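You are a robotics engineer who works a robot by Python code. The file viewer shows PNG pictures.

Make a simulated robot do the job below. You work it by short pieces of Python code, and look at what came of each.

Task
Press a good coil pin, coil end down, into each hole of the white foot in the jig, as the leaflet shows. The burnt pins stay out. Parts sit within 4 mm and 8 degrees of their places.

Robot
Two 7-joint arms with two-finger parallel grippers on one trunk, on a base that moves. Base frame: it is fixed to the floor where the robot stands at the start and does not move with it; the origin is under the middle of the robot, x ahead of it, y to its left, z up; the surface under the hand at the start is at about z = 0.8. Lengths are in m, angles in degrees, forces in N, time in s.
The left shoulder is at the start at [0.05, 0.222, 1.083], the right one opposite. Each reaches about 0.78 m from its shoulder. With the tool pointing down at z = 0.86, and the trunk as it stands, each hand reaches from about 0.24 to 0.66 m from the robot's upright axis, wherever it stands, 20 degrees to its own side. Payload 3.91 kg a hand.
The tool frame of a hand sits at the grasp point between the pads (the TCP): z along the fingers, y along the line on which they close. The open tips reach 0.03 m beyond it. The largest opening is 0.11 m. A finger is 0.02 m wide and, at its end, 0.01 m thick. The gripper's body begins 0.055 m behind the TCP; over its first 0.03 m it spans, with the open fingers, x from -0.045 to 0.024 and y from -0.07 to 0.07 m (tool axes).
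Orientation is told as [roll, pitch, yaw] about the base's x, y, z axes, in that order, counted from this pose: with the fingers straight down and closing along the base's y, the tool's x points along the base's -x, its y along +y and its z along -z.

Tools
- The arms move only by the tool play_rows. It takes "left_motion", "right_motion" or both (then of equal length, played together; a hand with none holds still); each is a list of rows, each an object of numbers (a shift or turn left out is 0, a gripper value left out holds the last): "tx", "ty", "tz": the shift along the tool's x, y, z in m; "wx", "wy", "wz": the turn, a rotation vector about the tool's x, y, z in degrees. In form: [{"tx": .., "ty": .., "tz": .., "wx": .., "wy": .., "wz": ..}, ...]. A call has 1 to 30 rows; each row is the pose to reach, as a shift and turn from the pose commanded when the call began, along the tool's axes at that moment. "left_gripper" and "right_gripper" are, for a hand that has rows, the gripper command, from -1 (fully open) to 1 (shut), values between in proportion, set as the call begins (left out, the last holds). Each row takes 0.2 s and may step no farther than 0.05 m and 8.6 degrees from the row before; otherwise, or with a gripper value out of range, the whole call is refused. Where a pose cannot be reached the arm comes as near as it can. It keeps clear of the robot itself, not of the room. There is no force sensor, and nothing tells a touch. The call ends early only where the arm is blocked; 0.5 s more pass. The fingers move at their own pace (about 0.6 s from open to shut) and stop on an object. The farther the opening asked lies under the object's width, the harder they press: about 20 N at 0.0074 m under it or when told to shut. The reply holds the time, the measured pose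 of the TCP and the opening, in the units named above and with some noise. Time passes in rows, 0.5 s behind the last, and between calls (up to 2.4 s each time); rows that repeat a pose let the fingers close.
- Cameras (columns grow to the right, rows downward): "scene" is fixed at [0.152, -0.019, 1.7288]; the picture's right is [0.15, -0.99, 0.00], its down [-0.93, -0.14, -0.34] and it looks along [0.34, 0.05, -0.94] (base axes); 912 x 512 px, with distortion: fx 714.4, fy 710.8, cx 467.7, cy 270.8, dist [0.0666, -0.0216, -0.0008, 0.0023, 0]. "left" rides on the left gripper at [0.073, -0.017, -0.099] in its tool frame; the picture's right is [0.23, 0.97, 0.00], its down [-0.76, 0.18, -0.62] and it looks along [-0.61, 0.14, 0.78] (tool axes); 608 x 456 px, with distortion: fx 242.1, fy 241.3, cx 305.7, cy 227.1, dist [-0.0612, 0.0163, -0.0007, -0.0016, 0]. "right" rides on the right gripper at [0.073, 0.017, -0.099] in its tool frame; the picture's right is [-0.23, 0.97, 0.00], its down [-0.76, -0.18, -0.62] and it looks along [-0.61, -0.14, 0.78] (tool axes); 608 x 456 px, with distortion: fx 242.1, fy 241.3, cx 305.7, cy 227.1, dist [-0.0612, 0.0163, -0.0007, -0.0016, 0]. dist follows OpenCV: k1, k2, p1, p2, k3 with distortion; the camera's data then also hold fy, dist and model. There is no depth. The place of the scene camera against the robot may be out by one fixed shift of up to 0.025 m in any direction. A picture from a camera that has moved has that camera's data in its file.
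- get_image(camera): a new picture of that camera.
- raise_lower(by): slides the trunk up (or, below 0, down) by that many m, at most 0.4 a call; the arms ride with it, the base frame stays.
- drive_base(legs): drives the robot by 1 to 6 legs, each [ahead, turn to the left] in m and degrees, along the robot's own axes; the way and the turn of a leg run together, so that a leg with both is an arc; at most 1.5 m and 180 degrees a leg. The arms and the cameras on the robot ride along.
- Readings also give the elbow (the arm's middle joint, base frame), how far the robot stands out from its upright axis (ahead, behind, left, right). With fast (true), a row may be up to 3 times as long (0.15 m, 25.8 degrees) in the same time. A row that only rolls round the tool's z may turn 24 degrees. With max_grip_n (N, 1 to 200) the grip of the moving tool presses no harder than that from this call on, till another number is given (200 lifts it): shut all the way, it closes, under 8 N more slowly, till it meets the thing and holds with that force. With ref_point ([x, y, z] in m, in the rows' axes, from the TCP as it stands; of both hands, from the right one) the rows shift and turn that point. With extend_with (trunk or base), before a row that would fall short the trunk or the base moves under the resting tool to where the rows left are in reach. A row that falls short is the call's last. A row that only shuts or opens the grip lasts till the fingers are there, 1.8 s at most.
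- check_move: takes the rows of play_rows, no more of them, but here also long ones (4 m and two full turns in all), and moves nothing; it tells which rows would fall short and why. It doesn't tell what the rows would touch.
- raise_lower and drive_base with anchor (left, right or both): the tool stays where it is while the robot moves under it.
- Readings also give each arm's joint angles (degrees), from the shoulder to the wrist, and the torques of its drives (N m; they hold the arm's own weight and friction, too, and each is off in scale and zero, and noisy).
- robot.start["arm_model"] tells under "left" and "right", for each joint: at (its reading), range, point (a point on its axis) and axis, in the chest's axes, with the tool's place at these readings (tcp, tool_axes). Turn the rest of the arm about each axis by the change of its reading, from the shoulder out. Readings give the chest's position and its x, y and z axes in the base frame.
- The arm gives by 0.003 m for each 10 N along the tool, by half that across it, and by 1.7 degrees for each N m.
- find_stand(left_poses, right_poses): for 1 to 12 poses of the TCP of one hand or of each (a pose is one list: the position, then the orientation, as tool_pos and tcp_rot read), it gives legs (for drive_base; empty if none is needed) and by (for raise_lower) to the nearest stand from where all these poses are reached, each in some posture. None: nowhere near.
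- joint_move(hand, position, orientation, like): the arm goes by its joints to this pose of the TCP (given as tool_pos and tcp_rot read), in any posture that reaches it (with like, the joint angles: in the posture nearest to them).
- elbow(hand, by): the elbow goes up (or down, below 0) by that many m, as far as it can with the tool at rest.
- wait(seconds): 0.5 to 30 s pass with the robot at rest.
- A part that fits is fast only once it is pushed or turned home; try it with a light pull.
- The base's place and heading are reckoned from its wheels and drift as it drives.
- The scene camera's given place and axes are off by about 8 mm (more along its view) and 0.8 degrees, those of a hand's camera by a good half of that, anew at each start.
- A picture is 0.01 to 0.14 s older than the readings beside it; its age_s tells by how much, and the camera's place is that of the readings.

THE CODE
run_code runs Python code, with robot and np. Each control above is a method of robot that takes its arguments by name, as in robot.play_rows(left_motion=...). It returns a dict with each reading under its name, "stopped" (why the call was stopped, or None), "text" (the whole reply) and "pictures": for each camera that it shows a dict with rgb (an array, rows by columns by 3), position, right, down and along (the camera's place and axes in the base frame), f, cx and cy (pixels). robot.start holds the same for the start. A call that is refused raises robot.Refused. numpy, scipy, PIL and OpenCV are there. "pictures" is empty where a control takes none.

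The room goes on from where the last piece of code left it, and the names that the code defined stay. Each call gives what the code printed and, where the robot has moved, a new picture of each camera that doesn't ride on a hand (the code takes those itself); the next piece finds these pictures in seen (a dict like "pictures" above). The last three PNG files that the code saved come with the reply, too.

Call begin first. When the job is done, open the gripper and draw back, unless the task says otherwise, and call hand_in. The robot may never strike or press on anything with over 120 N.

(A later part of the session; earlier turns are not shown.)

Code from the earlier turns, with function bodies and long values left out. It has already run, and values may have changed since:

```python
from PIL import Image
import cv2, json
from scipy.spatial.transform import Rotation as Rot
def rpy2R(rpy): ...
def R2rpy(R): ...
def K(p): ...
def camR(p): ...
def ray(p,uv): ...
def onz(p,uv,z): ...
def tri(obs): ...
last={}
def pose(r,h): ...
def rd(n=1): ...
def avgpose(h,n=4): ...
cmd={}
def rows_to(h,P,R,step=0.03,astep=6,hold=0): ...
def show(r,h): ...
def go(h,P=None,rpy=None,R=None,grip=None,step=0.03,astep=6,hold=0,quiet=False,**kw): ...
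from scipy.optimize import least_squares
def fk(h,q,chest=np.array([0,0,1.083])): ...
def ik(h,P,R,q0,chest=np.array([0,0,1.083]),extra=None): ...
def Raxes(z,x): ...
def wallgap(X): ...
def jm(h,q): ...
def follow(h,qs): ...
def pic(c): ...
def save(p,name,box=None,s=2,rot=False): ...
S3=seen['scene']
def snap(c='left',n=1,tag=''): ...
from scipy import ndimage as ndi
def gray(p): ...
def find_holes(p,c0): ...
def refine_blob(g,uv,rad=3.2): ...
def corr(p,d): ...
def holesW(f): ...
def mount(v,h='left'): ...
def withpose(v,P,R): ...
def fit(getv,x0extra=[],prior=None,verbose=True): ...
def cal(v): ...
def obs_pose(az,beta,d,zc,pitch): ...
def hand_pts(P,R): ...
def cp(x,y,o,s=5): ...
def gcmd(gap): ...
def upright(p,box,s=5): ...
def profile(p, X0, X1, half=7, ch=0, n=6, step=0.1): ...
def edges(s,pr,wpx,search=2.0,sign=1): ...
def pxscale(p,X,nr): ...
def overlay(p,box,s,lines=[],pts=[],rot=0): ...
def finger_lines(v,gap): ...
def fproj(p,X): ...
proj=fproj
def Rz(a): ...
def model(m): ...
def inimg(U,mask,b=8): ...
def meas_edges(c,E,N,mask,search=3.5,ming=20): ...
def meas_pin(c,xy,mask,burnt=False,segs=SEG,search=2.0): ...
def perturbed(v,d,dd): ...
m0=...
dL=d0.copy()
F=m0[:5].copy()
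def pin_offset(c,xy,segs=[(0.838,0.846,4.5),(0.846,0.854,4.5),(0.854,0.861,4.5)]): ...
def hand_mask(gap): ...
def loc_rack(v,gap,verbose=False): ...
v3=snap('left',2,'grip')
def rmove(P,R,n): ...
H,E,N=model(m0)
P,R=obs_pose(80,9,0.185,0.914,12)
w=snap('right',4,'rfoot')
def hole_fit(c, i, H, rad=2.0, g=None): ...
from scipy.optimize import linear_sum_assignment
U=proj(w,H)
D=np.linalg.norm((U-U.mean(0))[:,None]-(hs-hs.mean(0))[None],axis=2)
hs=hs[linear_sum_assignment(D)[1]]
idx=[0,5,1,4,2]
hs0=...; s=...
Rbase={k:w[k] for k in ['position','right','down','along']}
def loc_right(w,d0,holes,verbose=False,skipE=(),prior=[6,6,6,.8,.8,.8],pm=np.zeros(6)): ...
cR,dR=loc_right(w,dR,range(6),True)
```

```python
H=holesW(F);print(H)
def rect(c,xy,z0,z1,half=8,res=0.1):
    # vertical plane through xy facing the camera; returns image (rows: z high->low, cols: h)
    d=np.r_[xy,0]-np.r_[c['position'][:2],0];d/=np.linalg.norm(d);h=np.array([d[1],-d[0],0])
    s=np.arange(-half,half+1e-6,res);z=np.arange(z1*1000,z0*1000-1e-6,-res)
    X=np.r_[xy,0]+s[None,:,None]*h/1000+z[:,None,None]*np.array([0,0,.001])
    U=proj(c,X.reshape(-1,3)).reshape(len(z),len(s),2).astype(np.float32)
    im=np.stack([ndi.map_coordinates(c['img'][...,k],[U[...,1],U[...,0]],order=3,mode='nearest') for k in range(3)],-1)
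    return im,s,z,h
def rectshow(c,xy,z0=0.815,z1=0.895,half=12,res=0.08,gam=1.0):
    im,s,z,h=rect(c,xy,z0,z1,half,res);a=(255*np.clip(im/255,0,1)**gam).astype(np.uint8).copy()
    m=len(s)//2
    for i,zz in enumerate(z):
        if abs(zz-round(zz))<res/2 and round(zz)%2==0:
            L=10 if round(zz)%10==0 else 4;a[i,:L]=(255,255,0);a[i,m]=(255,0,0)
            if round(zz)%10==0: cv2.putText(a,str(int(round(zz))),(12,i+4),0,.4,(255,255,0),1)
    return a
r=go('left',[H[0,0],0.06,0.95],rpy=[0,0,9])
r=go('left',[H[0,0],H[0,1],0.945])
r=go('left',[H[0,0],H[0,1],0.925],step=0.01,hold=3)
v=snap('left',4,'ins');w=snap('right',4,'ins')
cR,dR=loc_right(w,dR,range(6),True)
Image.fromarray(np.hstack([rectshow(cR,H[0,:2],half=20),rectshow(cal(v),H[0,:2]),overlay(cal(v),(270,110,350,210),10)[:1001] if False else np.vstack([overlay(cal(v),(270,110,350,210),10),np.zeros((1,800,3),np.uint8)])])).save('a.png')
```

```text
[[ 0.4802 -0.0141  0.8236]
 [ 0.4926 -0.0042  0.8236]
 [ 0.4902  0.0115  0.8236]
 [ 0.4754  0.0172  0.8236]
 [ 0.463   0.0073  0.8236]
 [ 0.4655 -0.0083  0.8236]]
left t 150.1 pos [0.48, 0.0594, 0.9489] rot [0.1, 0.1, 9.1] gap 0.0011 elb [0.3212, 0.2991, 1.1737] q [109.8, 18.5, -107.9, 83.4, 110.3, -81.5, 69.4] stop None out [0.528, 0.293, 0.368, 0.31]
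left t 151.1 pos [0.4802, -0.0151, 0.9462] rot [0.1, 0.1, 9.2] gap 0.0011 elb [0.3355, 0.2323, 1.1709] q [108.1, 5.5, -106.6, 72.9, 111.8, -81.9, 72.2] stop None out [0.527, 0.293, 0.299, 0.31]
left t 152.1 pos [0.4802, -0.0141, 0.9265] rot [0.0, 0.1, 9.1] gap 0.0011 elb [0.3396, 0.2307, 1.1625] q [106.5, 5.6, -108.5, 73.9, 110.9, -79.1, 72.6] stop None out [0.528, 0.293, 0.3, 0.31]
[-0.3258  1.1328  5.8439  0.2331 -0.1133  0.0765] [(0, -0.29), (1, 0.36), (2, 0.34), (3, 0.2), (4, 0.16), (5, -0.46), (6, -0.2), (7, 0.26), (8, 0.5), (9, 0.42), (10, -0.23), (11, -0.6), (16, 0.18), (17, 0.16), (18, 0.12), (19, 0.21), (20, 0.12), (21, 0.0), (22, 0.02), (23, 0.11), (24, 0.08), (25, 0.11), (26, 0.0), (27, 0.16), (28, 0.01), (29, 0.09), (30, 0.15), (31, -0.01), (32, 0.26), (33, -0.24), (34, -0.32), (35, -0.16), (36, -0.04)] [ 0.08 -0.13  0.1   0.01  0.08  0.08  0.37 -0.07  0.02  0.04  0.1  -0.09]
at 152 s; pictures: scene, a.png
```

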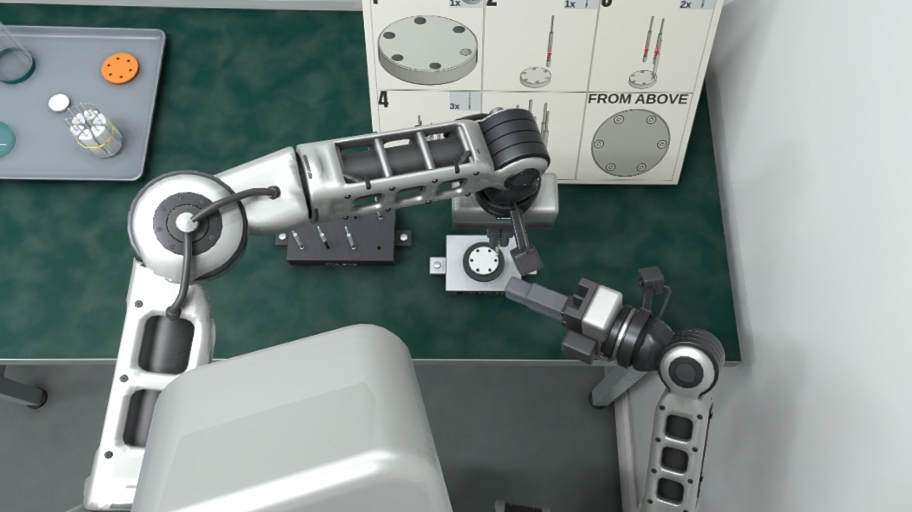

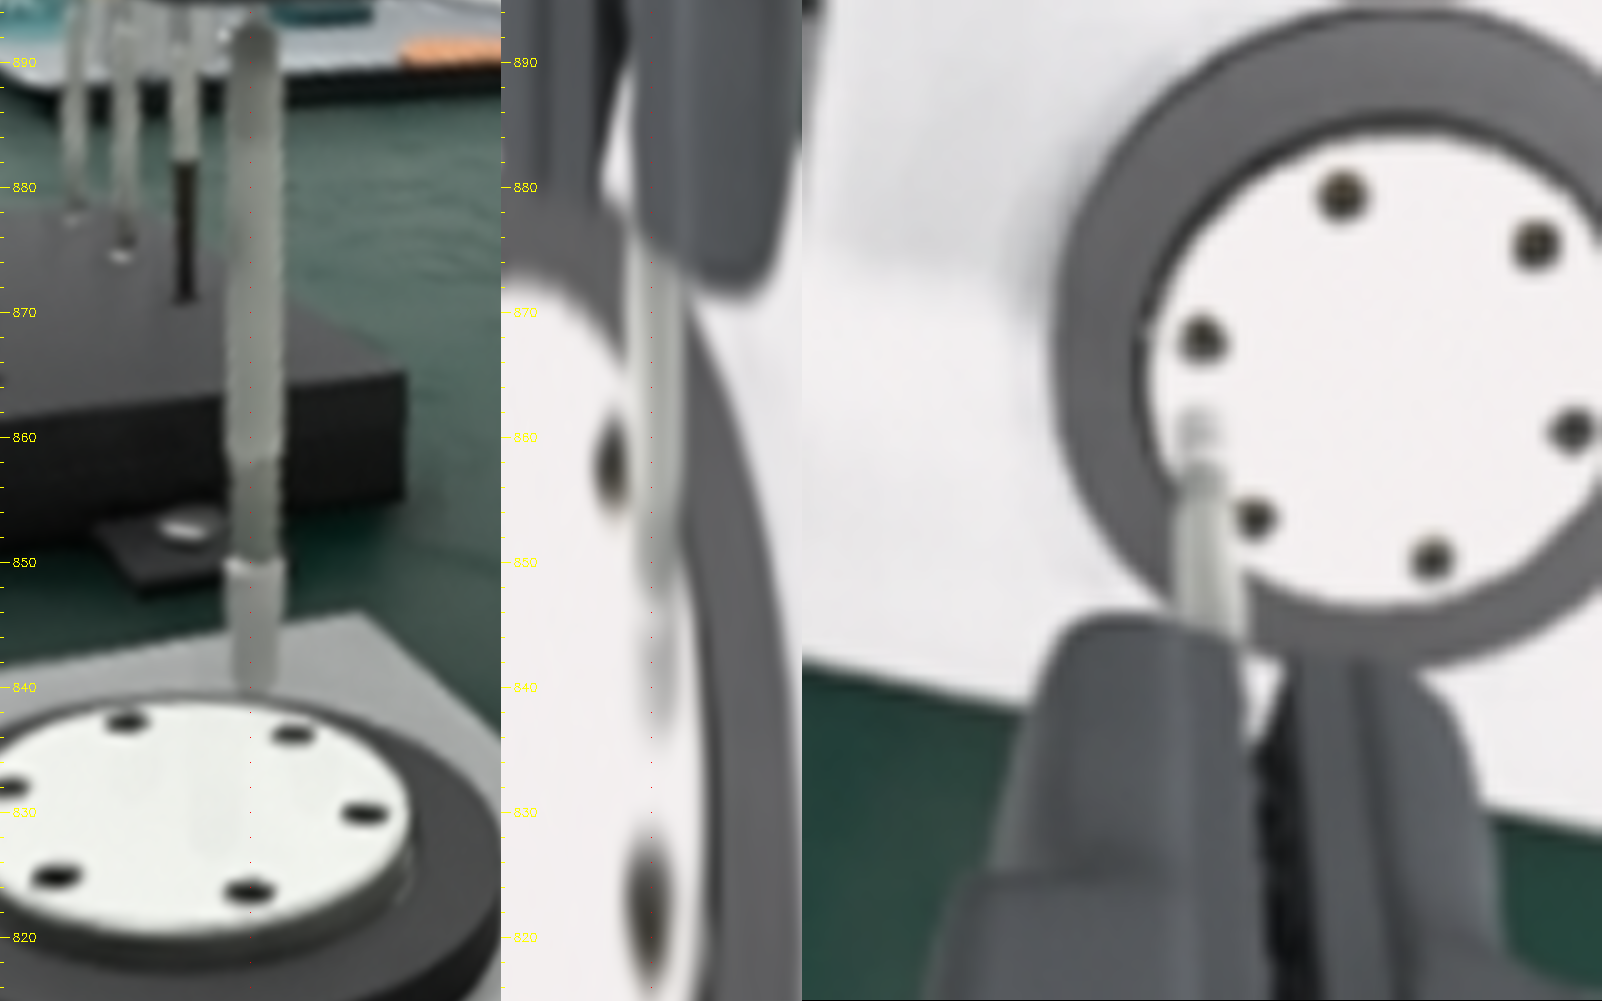

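```python
def band_edges(im,s,z,za,zb,dia,ch=0,c0=0,search=1.5,sign=1):
    m=(z>=za)&(z<=zb);pr=im[m][...,ch].mean(0);g=np.gradient(pr,s)*sign
    def one(c,sg):
        i=np.nonzero(np.abs(s-c)<search)[0];j=i[np.argmax(sg*g[i])]
        w=np.clip(sg*g-0.5*sg*g[j],0,None)*(np.abs(s-s[j])<1.0);return (w*s).sum()/max(w.sum(),1e-9),sg*g[j]
    a,ga=one(c0-dia/2,1);b,gb=one(c0+dia/2,-1)
    return (a+b)/2,b-a,ga,gb
c3=cal(v3);im,s,z,h=rect(c3,v3['cmd'][0][:2],0.82,0.88)
print('left, in hand; h',h)
for za in range(828,868,3): print(za-v3['cmd'][0][2]*1000,np.round(band_edges(im,s,z,za,za+3,4.3),2))
im,s,z,h=rect(cR,H[0,:2],0.82,0.895);print('right',h)
for za in range(838,890,2): print(za,np.round(band_edges(im,s,z,za,za+2,4.3,sign=-1 if za<843 else 1),2))
Image.fromarray(np.hstack([rectshow(c3,v3['cmd'][0][:2],0.82,0.87,8,0.05),rectshow(cR,H[0,:2],0.82,0.87,8,0.05)])).save('a.png')
```

```text
left, in hand; h [ 0.4363 -0.8998  0.    ]
-89.5 [ 0.15  3.17 37.14 22.82]
-86.5 [ 0.18  4.05 48.85 33.04]
-83.5 [ 0.15  4.07 54.69 39.56]
-80.5 [ 0.18  4.65 72.98 50.33]
-77.5 [ 0.22  5.48 57.69 21.01]
-74.5 [-1.11  2.91 21.19  5.82]
-71.5 [-0.03  2.83 35.63 24.93]
-68.5 [ 0.2   4.43 63.82 41.01]
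-65.5 [ 0.21  4.54 67.71 53.32]
-62.5 [ 0.22  4.54 65.68 55.76]
-59.5 [ 0.24  4.56 61.98 55.98]
-56.5 [ 0.27  4.57 56.77 53.76]
-53.5 [ 0.18  4.45 52.61 34.82]
-50.5 [ 0.64  5.57 36.15  7.35]
right [ 0.975  -0.2224  0.    ]
838 [ 0.25  2.45 17.57  2.91]
840 [ 0.34  3.54 37.36 28.97]
842 [ 0.37  3.65 43.56 37.8 ]
844 [ 0.23  4.47 68.04 24.14]
846 [  0.33   4.77  93.39 105.36]
848 [  0.38   4.82 124.52 136.3 ]
850 [ 0.39  4.34 47.83 76.67]
852 [ 0.44  3.83 44.76 83.95]
854 [ 0.39  4.02 74.33 97.14]
856 [  0.37   3.95  84.76 107.83]
858 [  0.28   4.49 107.09 123.19]
860 [  0.31   4.72 102.6  118.36]
862 [  0.36   4.69  90.65 117.18]
864 [ 0.34  4.49 60.28 81.16]
866 [ 0.31  4.48 60.96 71.05]
868 [ 0.3   4.58 51.99 59.38]
870 [ 0.32  4.58 44.22 55.79]
872 [ 0.38  4.39 27.86 65.01]
874 [ 1.07  2.99 16.   61.27]
876 [ 0.26  4.61 19.93 53.87]
878 [ 0.3   4.56 27.24 58.35]
880 [ 0.39  4.45 35.82 66.38]
882 [ 0.31  4.46 40.69 72.56]
884 [ 0.27  4.65 63.56 71.19]
886 [  0.28   4.76  83.78 106.  ]
888 [ 0.11  5.39  6.26 51.05]
at 152 s; pictures: a.png
```

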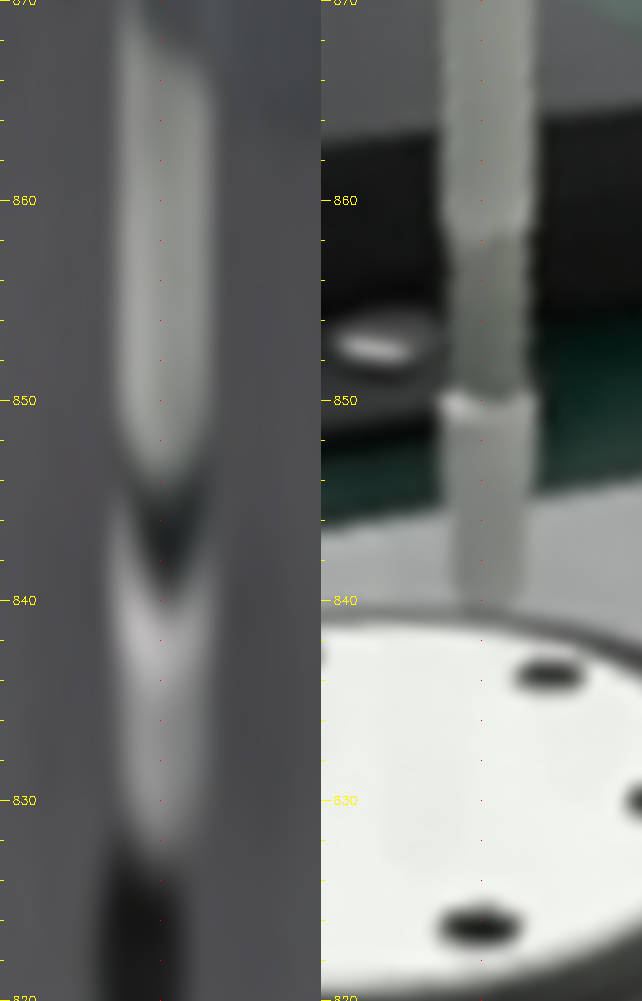

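```python
seated=[]
TIP=0.0857
def caps_mask(c,xy,z0,z1,rad=0.0026,m=None):
    m=np.zeros((456,608),np.uint8) if m is None else m
    a=np.linspace(0,2*np.pi,12,endpoint=False)
    X=np.array([[xy[0]+rad*np.cos(t),xy[1]+rad*np.sin(t),z] for t in a for z in (z0,z1)])
    cv2.fillConvexPoly(m,cv2.convexHull(np.round(proj(c,X)).astype(np.int32)),1);return m
def occl(c,P,held=True):
    m=np.zeros((456,608),np.uint8)
    for i in seated: caps_mask(c,H[i,:2],0.8236,0.872,m=m);caps_mask(c,H[i,:2],0.87,0.897,0.0015,m=m)
    if held: caps_mask(c,P[:2],P[2]-TIP,P[2]-0.03,m=m)
    return m>0
def loc_left(v,gap=0.001,held=True,verbose=False,dd0=None):
    H_,E,N=model(m0);dd=np.zeros(6) if dd0 is None else dd0.copy();hm=hand_mask(gap)
    for it in range(3):
        c=perturbed(v,dL,dd);P=v['cmd'][0]+dd[:3]/1000;om=occl(c,P,held)
        mk=ndi.binary_dilation(hm,iterations=2)|ndi.binary_dilation(om,iterations=3);mh=ndi.binary_dilation(hm,iterations=3)|ndi.binary_dilation(om,iterations=5)
        me=meas_edges(c,E,N,mk,search=3.5 if it==0 else 1.5,ming=25)
        ok=inimg(proj(c,H),mh);hu=[(i,hole_fit(c,i,H)) for i in range(6) if ok[i] and i not in seated] if it else []
        def res(dd,split=False):
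            c=perturbed(v,dL,dd);a=np.array([(proj(c,E[i])[0]-u)@n for i,u,n in me]);b=np.array([proj(c,H[i])[0]-u for i,u in hu]).ravel()
            return (a,b) if split else np.r_[a/.2,b/.12,dd/[2,2,1.5,.1,.1,.15]]
        dd=least_squares(res,dd,loss='soft_l1').x
    if verbose: a,b=res(dd,True);print(' L dd',dd.round(2),'edges',len(a),np.abs(a).mean().round(2),'holes',[int(o[0]) for o in hu],b.round(2))
    return perturbed(v,dL,dd),dd
def loc_R(w,P=None,verbose=False):
    global dR
    w2=dict(w);w2.update(Rbase);c=corr(w2,dR);om=occl(c,P if P is not None else np.zeros(3),P is not None);H_,E,N=model(m0)
    ok=inimg(proj(c,H),ndi.binary_dilation(om,iterations=5));holes=[i for i in range(6) if ok[i] and i not in seated]
    skip=np.nonzero(~inimg(proj(c,E),ndi.binary_dilation(om,iterations=4)))[0]
    c,d=loc_right(w,dR,holes,False,skipE=set(skip),prior=[.5,.5,.5,.1,.1,.1],pm=dRref)
    dR=d
    if verbose: print(' R d',d.round(2),holes)
    return c
dRref=dR.copy()
def fitline(zs,os,ws=None):
    zs=np.array(zs);os=np.array(os)
    return least_squares(lambda x:np.r_[(x[0]+x[1]*zs-os)/0.06,x[1]/0.02],[np.median(os),0],loss='cauchy').x
def inhand_left(v):
    # lateral offset of the pin (mm) at the tip and its slope, in the left camera's plane
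    c=cal(v);P=v['cmd'][0];zt=(P[2]-TIP)*1000;im,s,z,h=rect(c,P[:2],P[2]-0.095,P[2]-0.045);zs=[];os=[];ws=[]
    for d in [0,2,4,18,20,22,24,26,28,30]:
        o=band_edges(im,s,z,zt+d,zt+d+2,4.3,search=1.8)
        if min(o[2:])>15 and 3.6<o[1]<5: zs.append(d+1);os.append(o[0])
    x=fitline(zs,os);print(' in hand (left): off',x[0].round(2),'tilt deg',np.degrees(x[1]).round(2),np.round(os,2));return x
def right_axis(c,xy,zt,verbose=False,top=50):
    im,s,z,h=rect(c,xy,0.815,0.90);zs=[];os=[]
    m=(z>zt+20)&(z<zt+34);pr=im[m][...,0].mean(0);c0=s[np.argmax(ndi.uniform_filter1d(pr,43)*(np.abs(s)<2.5))]
    for d in np.arange(1,top,2.):
        if 9<d<12 or 17<d<20: continue
        best=None
        for sg in (1,-1):
            o=band_edges(im,s,z,zt+d,zt+d+2,4.2,c0=c0,search=1.0,sign=sg)
            if min(o[2:])>20 and max(o[2:])<2.2*min(o[2:]) and 3.2<o[1]<5.1 and (best is None or min(o[2:])>min(best[2:])): best=o
        if best: zs.append(d+1);os.append(best[0])
    x=fitline(zs,os)
    if verbose: print(' right: off',x[0].round(2),'tilt deg',np.degrees(x[1]).round(2),'n',len(zs),[(int(a),round(float(b),2)) for a,b in zip(zs,os)])
    return x,h
def measure(i,ih,verbose=True,n=3):
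    v=snap('left',n,'ins');w=snap('right',n,'ins')
    cL,dd=loc_left(v,verbose=verbose);P=v['cmd'][0]+dd[:3]/1000
    Rt=Rot.from_rotvec(np.radians(dd[3:])).as_matrix();tipT=P+Rt@np.array([0,0,-TIP])
    d=tipT-cL['position'];hL=np.array([d[1],-d[0]]);hL/=np.linalg.norm(hL)
    oL=(tipT[:2]-H[i,:2])@hL*1000+ih[0]
    cR=loc_R(w,P,verbose);x,hR=right_axis(cR,H[i,:2],tipT[2]*1000,verbose)
    A=np.array([hL,hR[:2]]);e=np.linalg.solve(A,[oL,x[0]]);t=np.degrees(np.linalg.solve(A,[ih[1]+(Rt@[0,0,1])[:2]@hL,x[1]]))
    print('tip err',e.round(2),'(oL %.2f oR %.2f)'%(oL,x[0]),'tip z %.2f'%(tipT[2]*1000),'tilt',t.round(2),'tip in tool',((H[i,:2]-tipT[:2])*1000+e).round(2))
    last.update(cL=cL,cR=cR,P=P,e=e,tipz=tipT[2],tilt=t);return e
def showins(i,name='a.png',z0=0.815,z1=0.88):
    Image.fromarray(np.hstack([rectshow(last['cR'],H[i,:2],z0,z1,20,0.07),rectshow(last['cL'],H[i,:2],z0,z1,12,0.07)])).save(name)
ih=inhand_left(v3)
r=go('left',cmd['left'][0]-[0,0,0.011],step=0.004,hold=3)
e=measure(0,ih)
r=go('left',cmd['left'][0]-np.r_[e,0]/1000,hold=3)
e=measure(0,ih);showins(0)
```

```text
in hand (left): off 0.15 tilt deg 0.18 [0.19 0.15 0.16 0.2  0.21 0.22 0.22 0.22 0.26 0.27]
left t 153.4 pos [0.4799, -0.0139, 0.9151] rot [0.0, 0.1, 9.1] gap 0.0011 elb [0.3363, 0.2321, 1.1559] q [105.4, 5.6, -109.0, 74.3, 110.0, -78.0, 73.0] stop None out [0.527, 0.293, 0.3, 0.31]
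 L dd [-0.21  0.21  0.05 -0.05 -0.03 -0.06] edges 31 0.17 holes [3, 4, 5] [ 0.01 -0.1  -0.14  0.04  0.02 -0.19]
 R d [-0.56  1.22  5.86  0.25 -0.12  0.05] [1, 3, 4, 5]
 right: off -0.23 tilt deg -0.06 n 17 [(2, -0.26), (4, -0.2), (6, -0.23), (14, -0.27), (16, -0.17), (18, -0.26), (22, -0.29), (24, -0.25), (26, -0.22), (28, -0.28), (30, -0.31), (32, -0.28), (34, -0.25), (36, -0.28), (38, -0.31), (40, -0.24), (42, -0.22)]
tip err [-0.26 -0.07] (oL -0.05 oR -0.23) tip z 828.35 tilt [-0.1  -0.19] tip in tool [-0.09 -0.21]
left t 154.3 pos [0.48, -0.0138, 0.9153] rot [0.0, 0.0, 9.1] gap 0.0011 elb [0.3394, 0.2304, 1.1576] q [105.4, 5.6, -109.0, 74.3, 110.0, -78.0, 73.0] stop None out [0.527, 0.293, 0.3, 0.31]
 L dd [-0.39  0.15  0.23 -0.05 -0.03 -0.06] edges 31 0.17 holes [3, 4, 5] [ 0.04 -0.03 -0.19  0.04  0.02 -0.08]
 R d [-0.55  1.25  5.87  0.26 -0.11  0.06] [1, 3, 4, 5]
 right: off -0.18 tilt deg -0.05 n 18 [(2, -0.18), (4, -0.15), (6, -0.19), (14, -0.21), (16, -0.01), (18, -0.23), (22, -0.24), (24, -0.17), (26, -0.15), (28, -0.23), (30, -0.26), (32, -0.19), (34, -0.18), (36, -0.24), (38, -0.25), (40, -0.14), (42, -0.15), (44, -0.24)]
tip err [-0.2  -0.07] (oL -0.02 oR -0.18) tip z 828.53 tilt [-0.1  -0.18] tip in tool [-0.11 -0.22]
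at 154 s; pictures: scene, a.png
```

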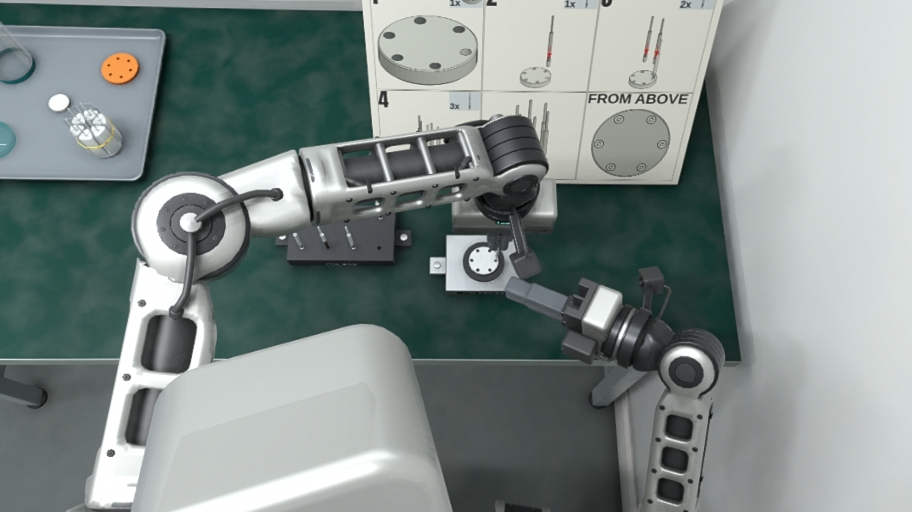

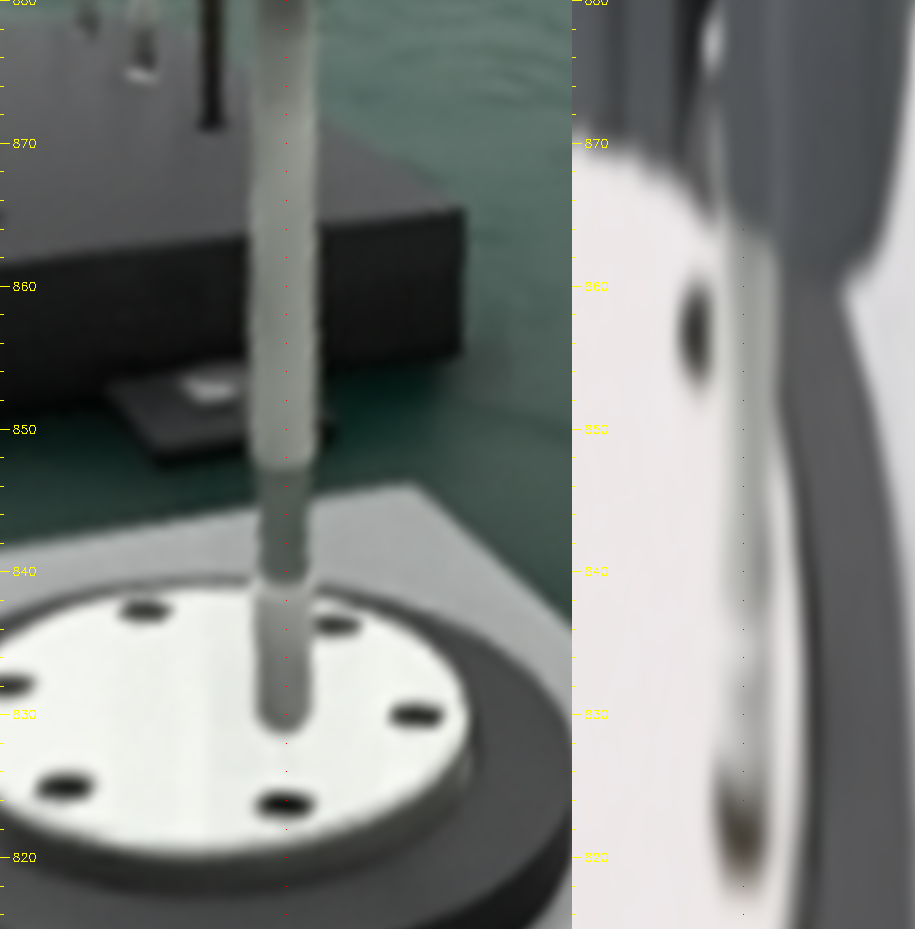

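```python
def band_z(c,xy,zguess,off=0,search=3):
    im,s,z,h=rect(c,xy,0.815,0.90);pr=im[:,np.abs(s-off)<1.0].mean((1,2));g=np.gradient(pr,z)
    i=np.nonzero(np.abs(z-zguess)<search)[0];j=i[np.argmax(g[i])];w=np.clip(g-.5*g[j],0,None)*(np.abs(z-z[j])<1.2)
    return (w*z).sum()/w.sum()
def rep(i,search=3):
    zb=band_z(last['cR'],H[i,:2],last['tipz']*1000+18.8,search=search)
    print('   cmd z %.2f  hand z %.2f  read z %.2f  band z %.2f  hand-band %.2f  depth %.2f'%(cmd['left'][0][2]*1000,last['P'][2]*1000,last['r']['left_tool_pos'][2]*1000,zb,last['P'][2]*1000-zb,F[2]-(zb-18.3)),'torq',last['r']['left_joint torques'],'gap',last['r']['left_finger_gap']);return zb
rep(0)
r=go('left',cmd['left'][0]-np.r_[e*0.7,3.3]/1000,step=0.0015,hold=3)
e=measure(0,ih,False);rep(0)
if np.linalg.norm(e)<0.3:
    r=go('left',cmd['left'][0]-np.r_[e*0.7,4]/1000,step=0.001,hold=3)
    e=measure(0,ih,False);rep(0)
showins(0)
```

```text
cmd z 914.00  hand z 914.23  read z 915.30  band z 847.27  hand-band 66.96  depth -5.41 torq [16.49, 1.39, 7.14, -1.9, 0.1, 0.01, 0.04] gap 0.0011
left t 155.6 pos [0.4809, -0.0146, 0.9104] rot [0.0, 0.1, 9.1] gap 0.0011 elb [0.3413, 0.2314, 1.1561] q [105.0, 5.5, -109.1, 74.0, 109.7, -77.8, 72.8] stop None out [0.528, 0.293, 0.3, 0.31]
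tip err [ 0.01 -0.08] (oL 0.08 oR 0.02) tip z 824.54 tilt [0.43 0.16] tip in tool [-0.81 -0.55]
   cmd z 910.70  hand z 910.24  read z 910.40  band z 843.14  hand-band 67.10  depth -1.29 torq [16.64, 1.38, 7.05, -1.87, 0.08, -0.01, 0.03] gap 0.0011
left t 157.3 pos [0.4801, -0.0141, 0.9093] rot [0.0, 0.0, 9.1] gap 0.0011 elb [0.3415, 0.2338, 1.1531] q [104.7, 5.6, -109.2, 74.3, 109.4, -77.5, 73.1] stop None out [0.527, 0.293, 0.3, 0.31]
tip err [-0.26 -0.23] (oL 0.09 oR -0.20) tip z 822.39 tilt [0.41 0.17] tip in tool [-0.57 -0.44]
   cmd z 906.70  hand z 908.09  read z 909.30  band z 840.97  hand-band 67.12  depth 0.88 torq [14.99, 1.09, 6.02, -1.59, 0.09, -0.01, 0.03] gap 0.0011
at 157 s; pictures: scene, a.png
```

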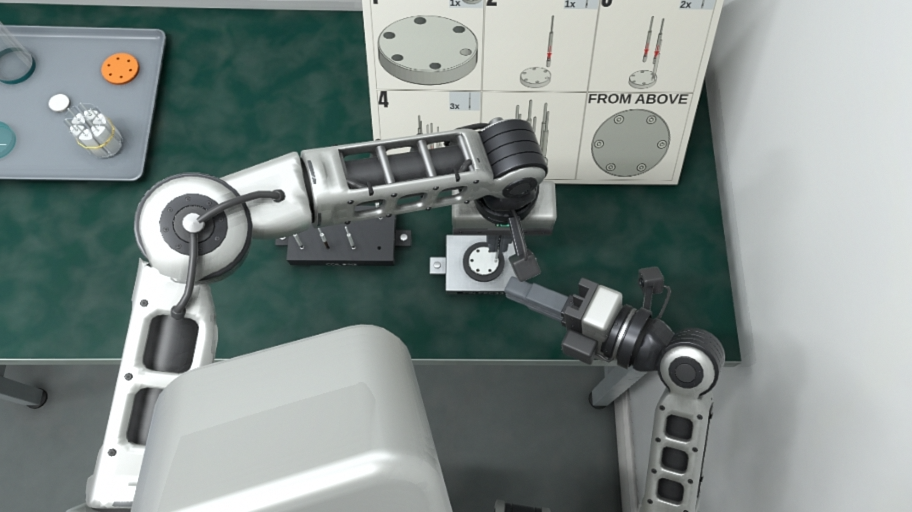

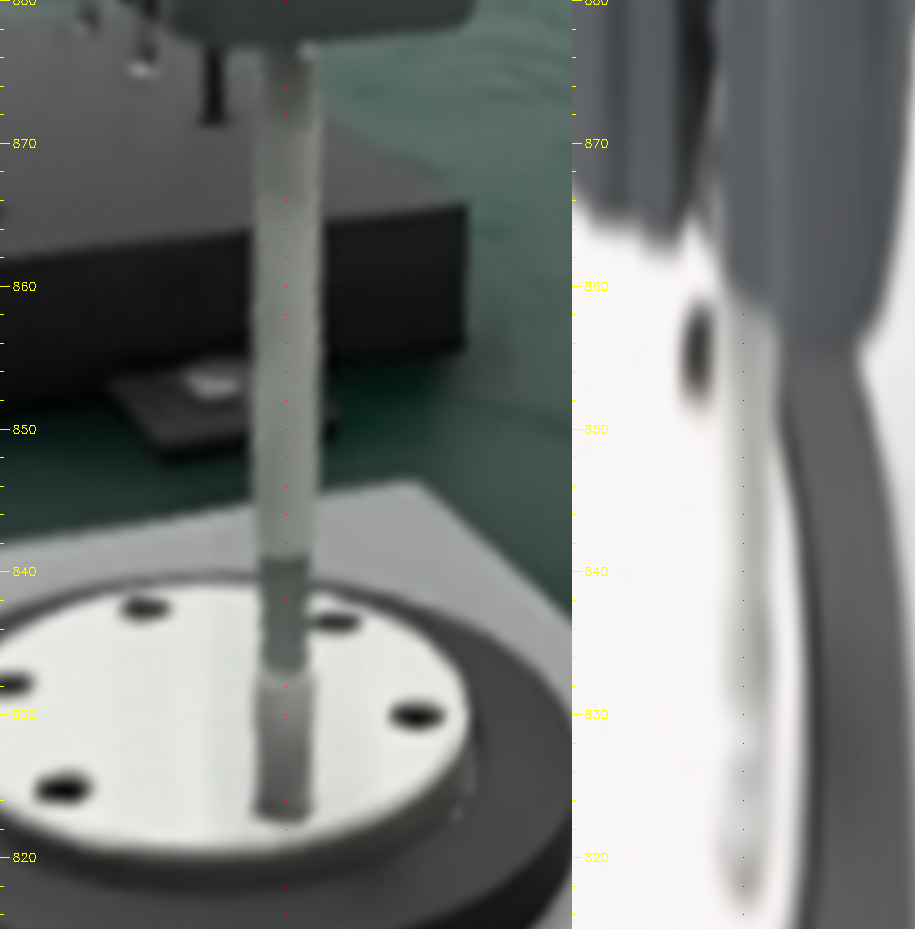

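```python
for j in range(3):
    r=go('left',cmd['left'][0]-[0,0,0.0015],step=0.0005,hold=2,quiet=True)
    e=measure(0,ih,False);rep(0)
    if np.linalg.norm(last['tilt'])>2: break
showins(0,z1=0.885)
```

```text
tip err [-0.26 -0.29] (oL 0.15 oR -0.19) tip z 821.37 tilt [0.46 0.36] tip in tool [-0.55 -0.42]
   cmd z 905.20  hand z 907.07  read z 908.00  band z 839.76  hand-band 67.31  depth 2.09 torq [14.24, 0.87, 5.49, -1.32, 0.1, 0.02, 0.03] gap 0.0011
tip err [-0.14 -0.33] (oL 0.25 oR -0.06) tip z 820.87 tilt [0.62 0.72] tip in tool [-0.53 -0.4 ]
   cmd z 903.70  hand z 906.57  read z 907.80  band z 838.99  hand-band 67.57  depth 2.86 torq [13.72, 1.11, 5.1, -1.55, -0.05, 0.11, 0.05] gap 0.0011
!!! time_s: 160.6
left_tool_pos: [0.4803, -0.0142, 0.9074]
left_tcp_rot: [-0.4, 0.1, 9.0]
left_finger_gap: 0.0011
left_joint angles: [104.4, 5.6, -109.2, 74.3, 109.1, -77.2, 73.1]
left_joint torques: [13.39, 1.36, 4.82, -1.09, 0.08, -0.06, 0.03]
left_elbow: [0.3408, 0.235, 1.1541]
right_tool_pos: [0.4084, -0.0628, 0.9088]
right_tcp_rot: [-78.0, -0.1, 161.1]
right_finger_gap: 0.004
right_joint angles: [7.3, 7.5, -1.4, 119.6, 74.6, -78.0, -138.1]
right_joint torques: [6.97, -0.5, 1.43, 3.77, 0.64, 0.72, 0.24]
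right_elbow: [0.1062, -0.2591, 0.7931]
left joints allow a turn about the tool's z of: [240.0, -120.0]
trunk travel left (down, up): [-0.325, 0.157]
robot x, y, heading: [-0.0003, -0.0012, -0.2]
stands out: [0.527, 0.293, 0.3, 0.31]
chest position: [-0.0, 0.0016, 1.0849]
chest axes: [[1.0, 0.0, 0.0005], [0.0, 1.0, 0.0], [-0.0005, 0.0, 1.0]]
tip err [-0.09 -0.18] (oL 0.13 oR -0.05) tip z 820.69 tilt [0.42 0.92] tip in tool [-0.44 -0.35]
   cmd z 902.20  hand z 906.38  read z 907.40  band z 838.77  hand-band 67.60  depth 3.08 torq [13.39, 1.36, 4.82, -1.09, 0.08, -0.06, 0.03] gap 0.0011
at 161 s; pictures: scene, a.png
```

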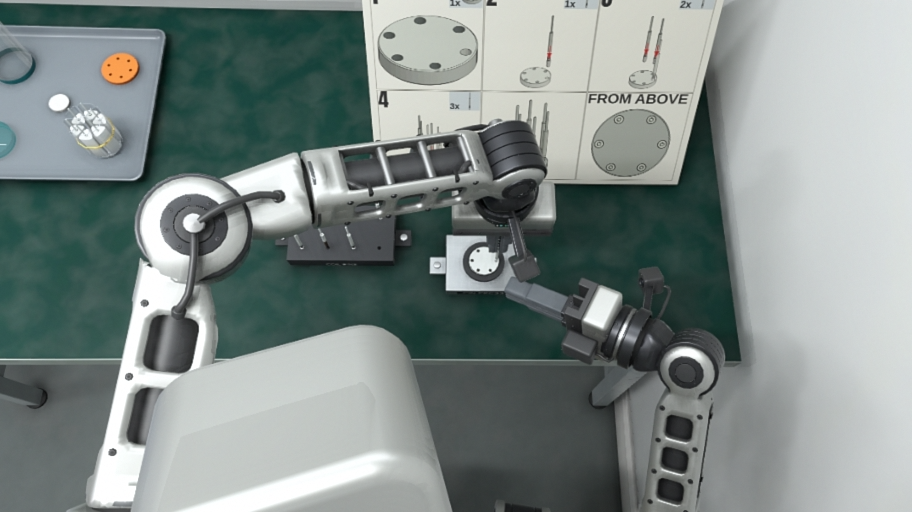

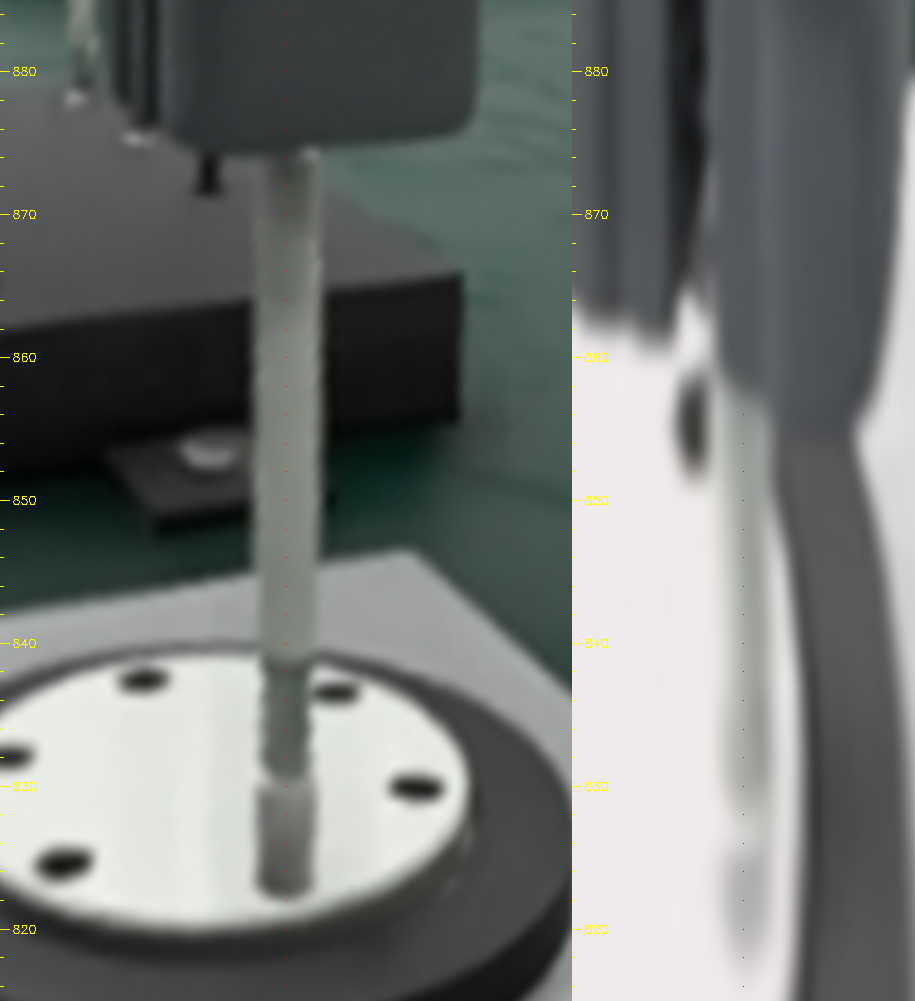

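```python
def go(h,P=None,rpy=None,R=None,grip=None,step=0.03,astep=6,hold=0,quiet=False,**kw):
    if P is None: P=cmd[h][0]
    if R is None: R=cmd[h][1] if rpy is None else rpy2R(rpy)
    rows=rows_to(h,P,R,step,astep,hold)
    a={h+'_motion':rows}
    if grip is not None: a[h+'_gripper']=float(grip)
    r=robot.play_rows(**a,**kw)
    cmd[h]=(np.array(P,float),R)
    last['r']=r
    if not quiet: show(r,h)
    extra=[l for l in r['text'].split('\n') if not any(l.startswith(k) for k in ('time_s','left_','right_','left joints','right joints','trunk travel','robot x','stands out','chest '))]
    if r['stopped'] or extra: print('!!!',r['stopped'],extra)
    return r
for j in range(2):
    r=go('left',cmd['left'][0]-[0,0,0.0015],step=0.0005,hold=2,quiet=True)
    e=measure(0,ih,False);rep(0)
    if np.linalg.norm(last['tilt'])>2.5 or r['stopped']: break
showins(0,z1=0.885)
save(S3,'b.png',(495,90,565,185),12)
```

```text
tip err [-0.15 -0.12] (oL 0.05 oR -0.12) tip z 817.70 tilt [0.3 0.6] tip in tool [-0.47 -0.38]
   cmd z 900.70  hand z 903.40  read z 904.50  band z 835.95  hand-band 67.45  depth 5.90 torq [13.49, 1.45, 5.01, -1.17, 0.07, -0.11, 0.06] gap 0.0011
tip err [-0.24 -0.17] (oL 0.06 oR -0.19) tip z 816.64 tilt [0.28 0.34] tip in tool [-0.61 -0.45]
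   cmd z 899.20  hand z 902.33  read z 903.80  band z 835.08  hand-band 67.25  depth 6.77 torq [13.59, 1.38, 4.91, -1.04, 0.1, -0.1, 0.03] gap 0.0011
at 163 s; pictures: scene, a.png, b.png
```

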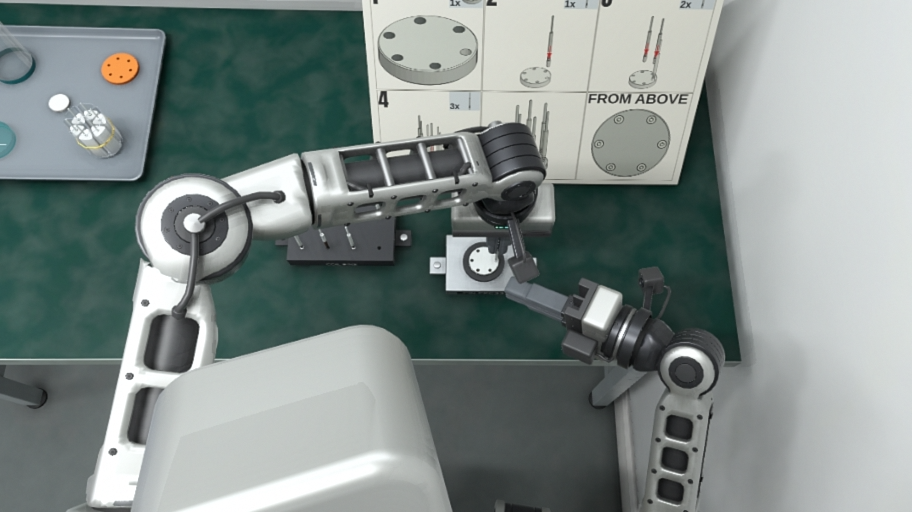

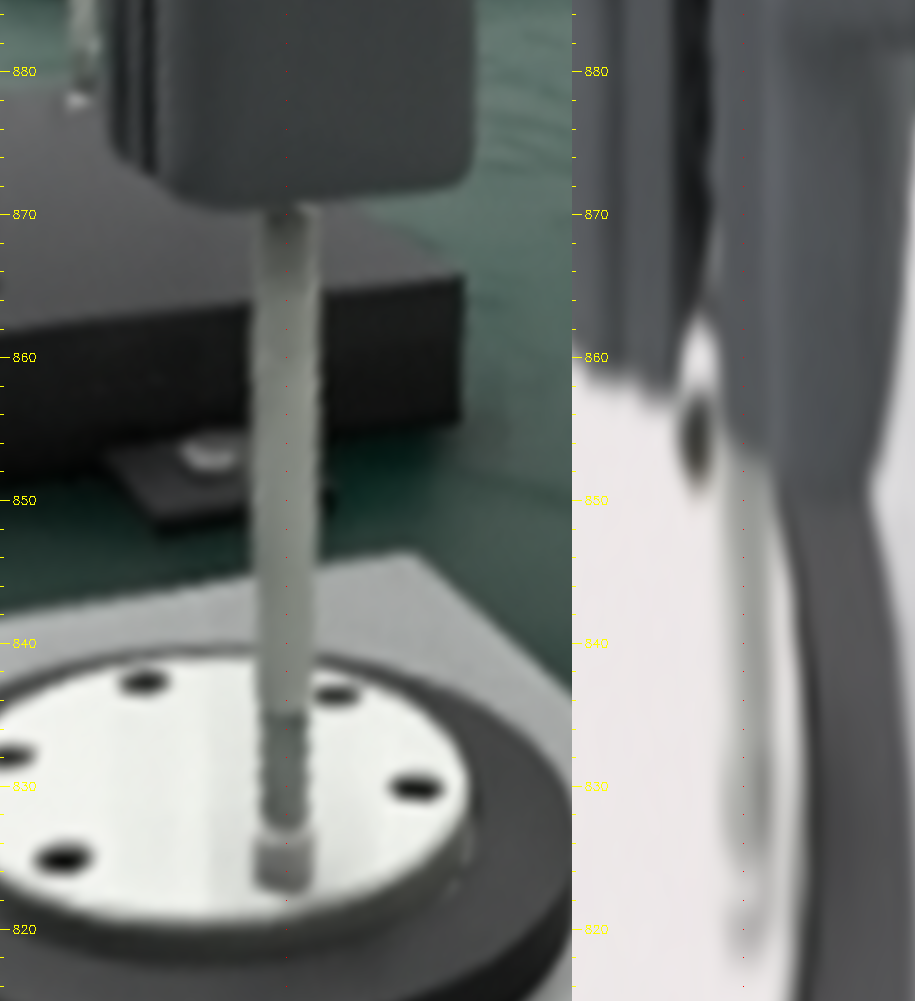

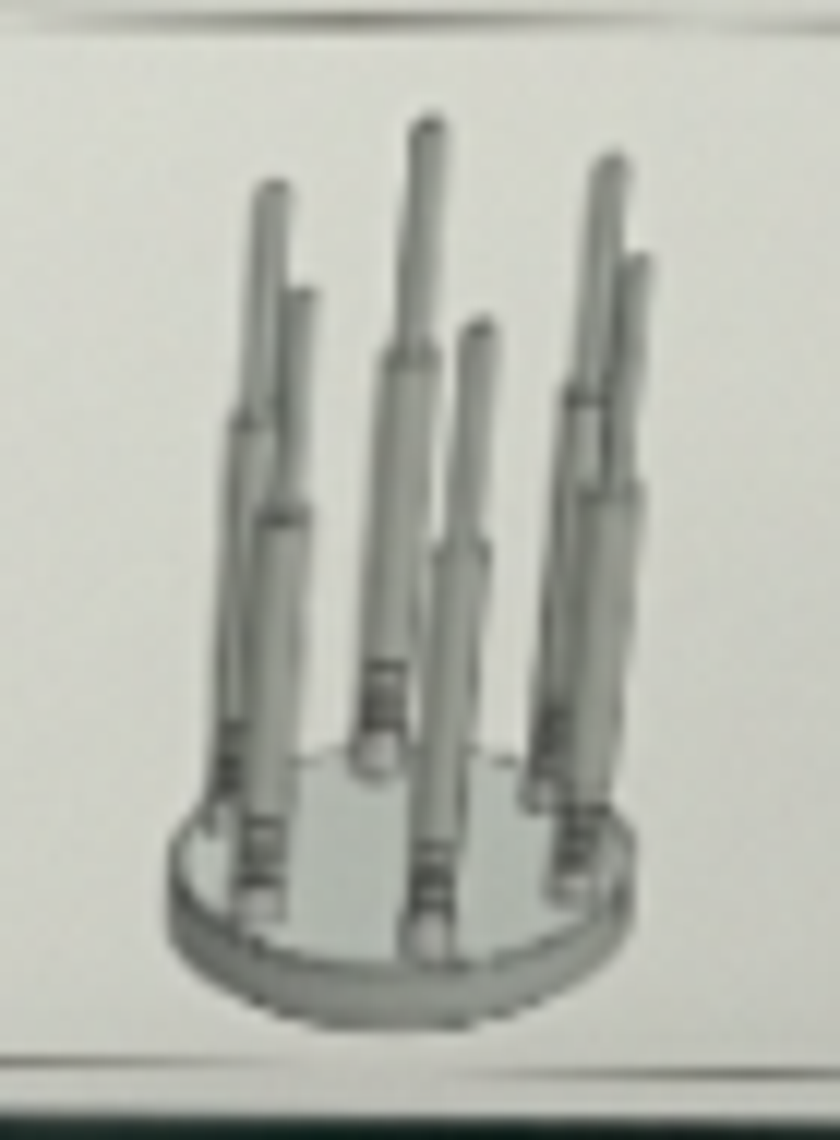

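```python
for j in range(2):
    r=go('left',cmd['left'][0]-[0,0,0.0012],step=0.0005,hold=2,quiet=True)
    e=measure(0,ih,False);rep(0)
    if np.linalg.norm(last['tilt'])>2.5 or r['stopped']: break
showins(0,z1=0.885)
```

```text
tip err [-0.21 -0.24] (oL 0.13 oR -0.16) tip z 816.29 tilt [0.33 0.44] tip in tool [-0.6  -0.44]
   cmd z 898.00  hand z 901.99  read z 903.40  band z 834.92  hand-band 67.07  depth 6.93 torq [12.25, 1.35, 4.0, -0.93, 0.06, 0.0, 0.04] gap 0.0011
tip err [-0.18 -0.21] (oL 0.12 oR -0.13) tip z 816.22 tilt [0.32 0.49] tip in tool [-0.58 -0.43]
   cmd z 896.80  hand z 901.91  read z 903.30  band z 834.52  hand-band 67.39  depth 7.33 torq [11.59, 1.2, 3.26, -0.73, 0.01, -0.01, 0.05] gap 0.0011
at 165 s; pictures: scene, a.png
```

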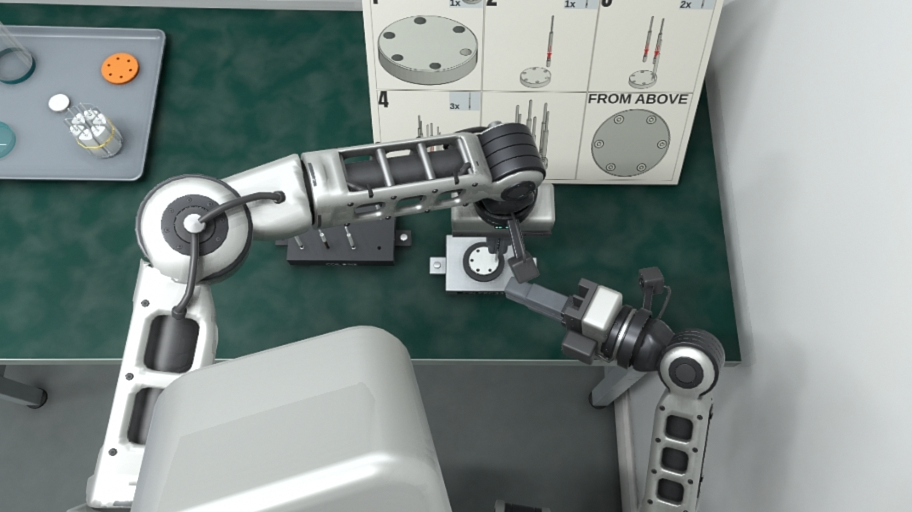

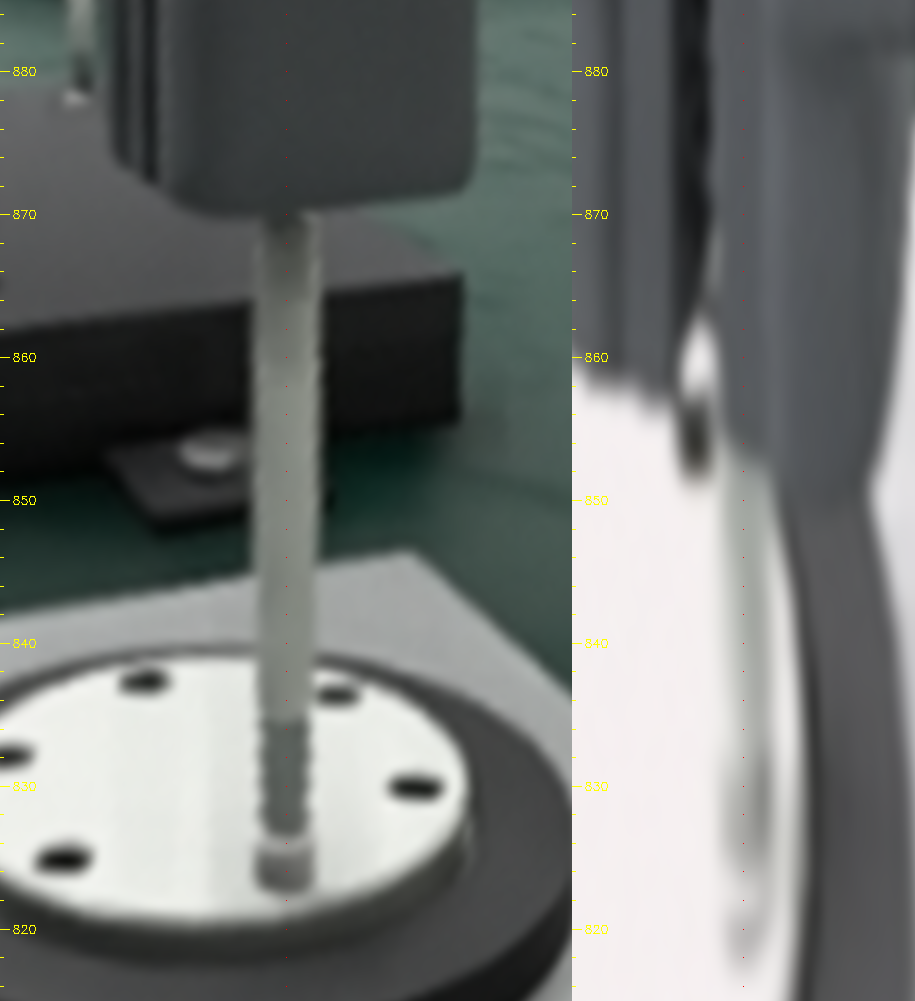

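```python
P=cmd['left'][0].copy()
r=go('left',[P[0],P[1],0.902],step=0.001,hold=2,quiet=True);e=measure(0,ih,False);rep(0)
r=go('left',[P[0],P[1],0.9035],step=0.0005,hold=2,quiet=True);e=measure(0,ih,False);rep(0)
showins(0,z1=0.885);print(dR)
```

```text
tip err [-0.23 -0.15] (oL 0.04 oR -0.19) tip z 816.13 tilt [0.41 0.22] tip in tool [-0.62 -0.46]
   cmd z 902.00  hand z 901.83  read z 903.30  band z 834.61  hand-band 67.22  depth 7.25 torq [16.29, 0.94, 6.88, -1.84, 0.11, -0.06, 0.04] gap 0.0011
tip err [-0.17 -0.18] (oL 0.09 oR -0.12) tip z 816.76 tilt [ 0.38 -0.05] tip in tool [-0.46 -0.39]
   cmd z 903.50  hand z 902.46  read z 903.90  band z 835.11  hand-band 67.35  depth 6.75 torq [16.66, 1.41, 7.11, -1.86, 0.09, 0.0, 0.04] gap 0.0011
[-0.0282  1.0029  5.7654  0.282  -0.1371  0.0575]
at 168 s; pictures: scene, a.png
```

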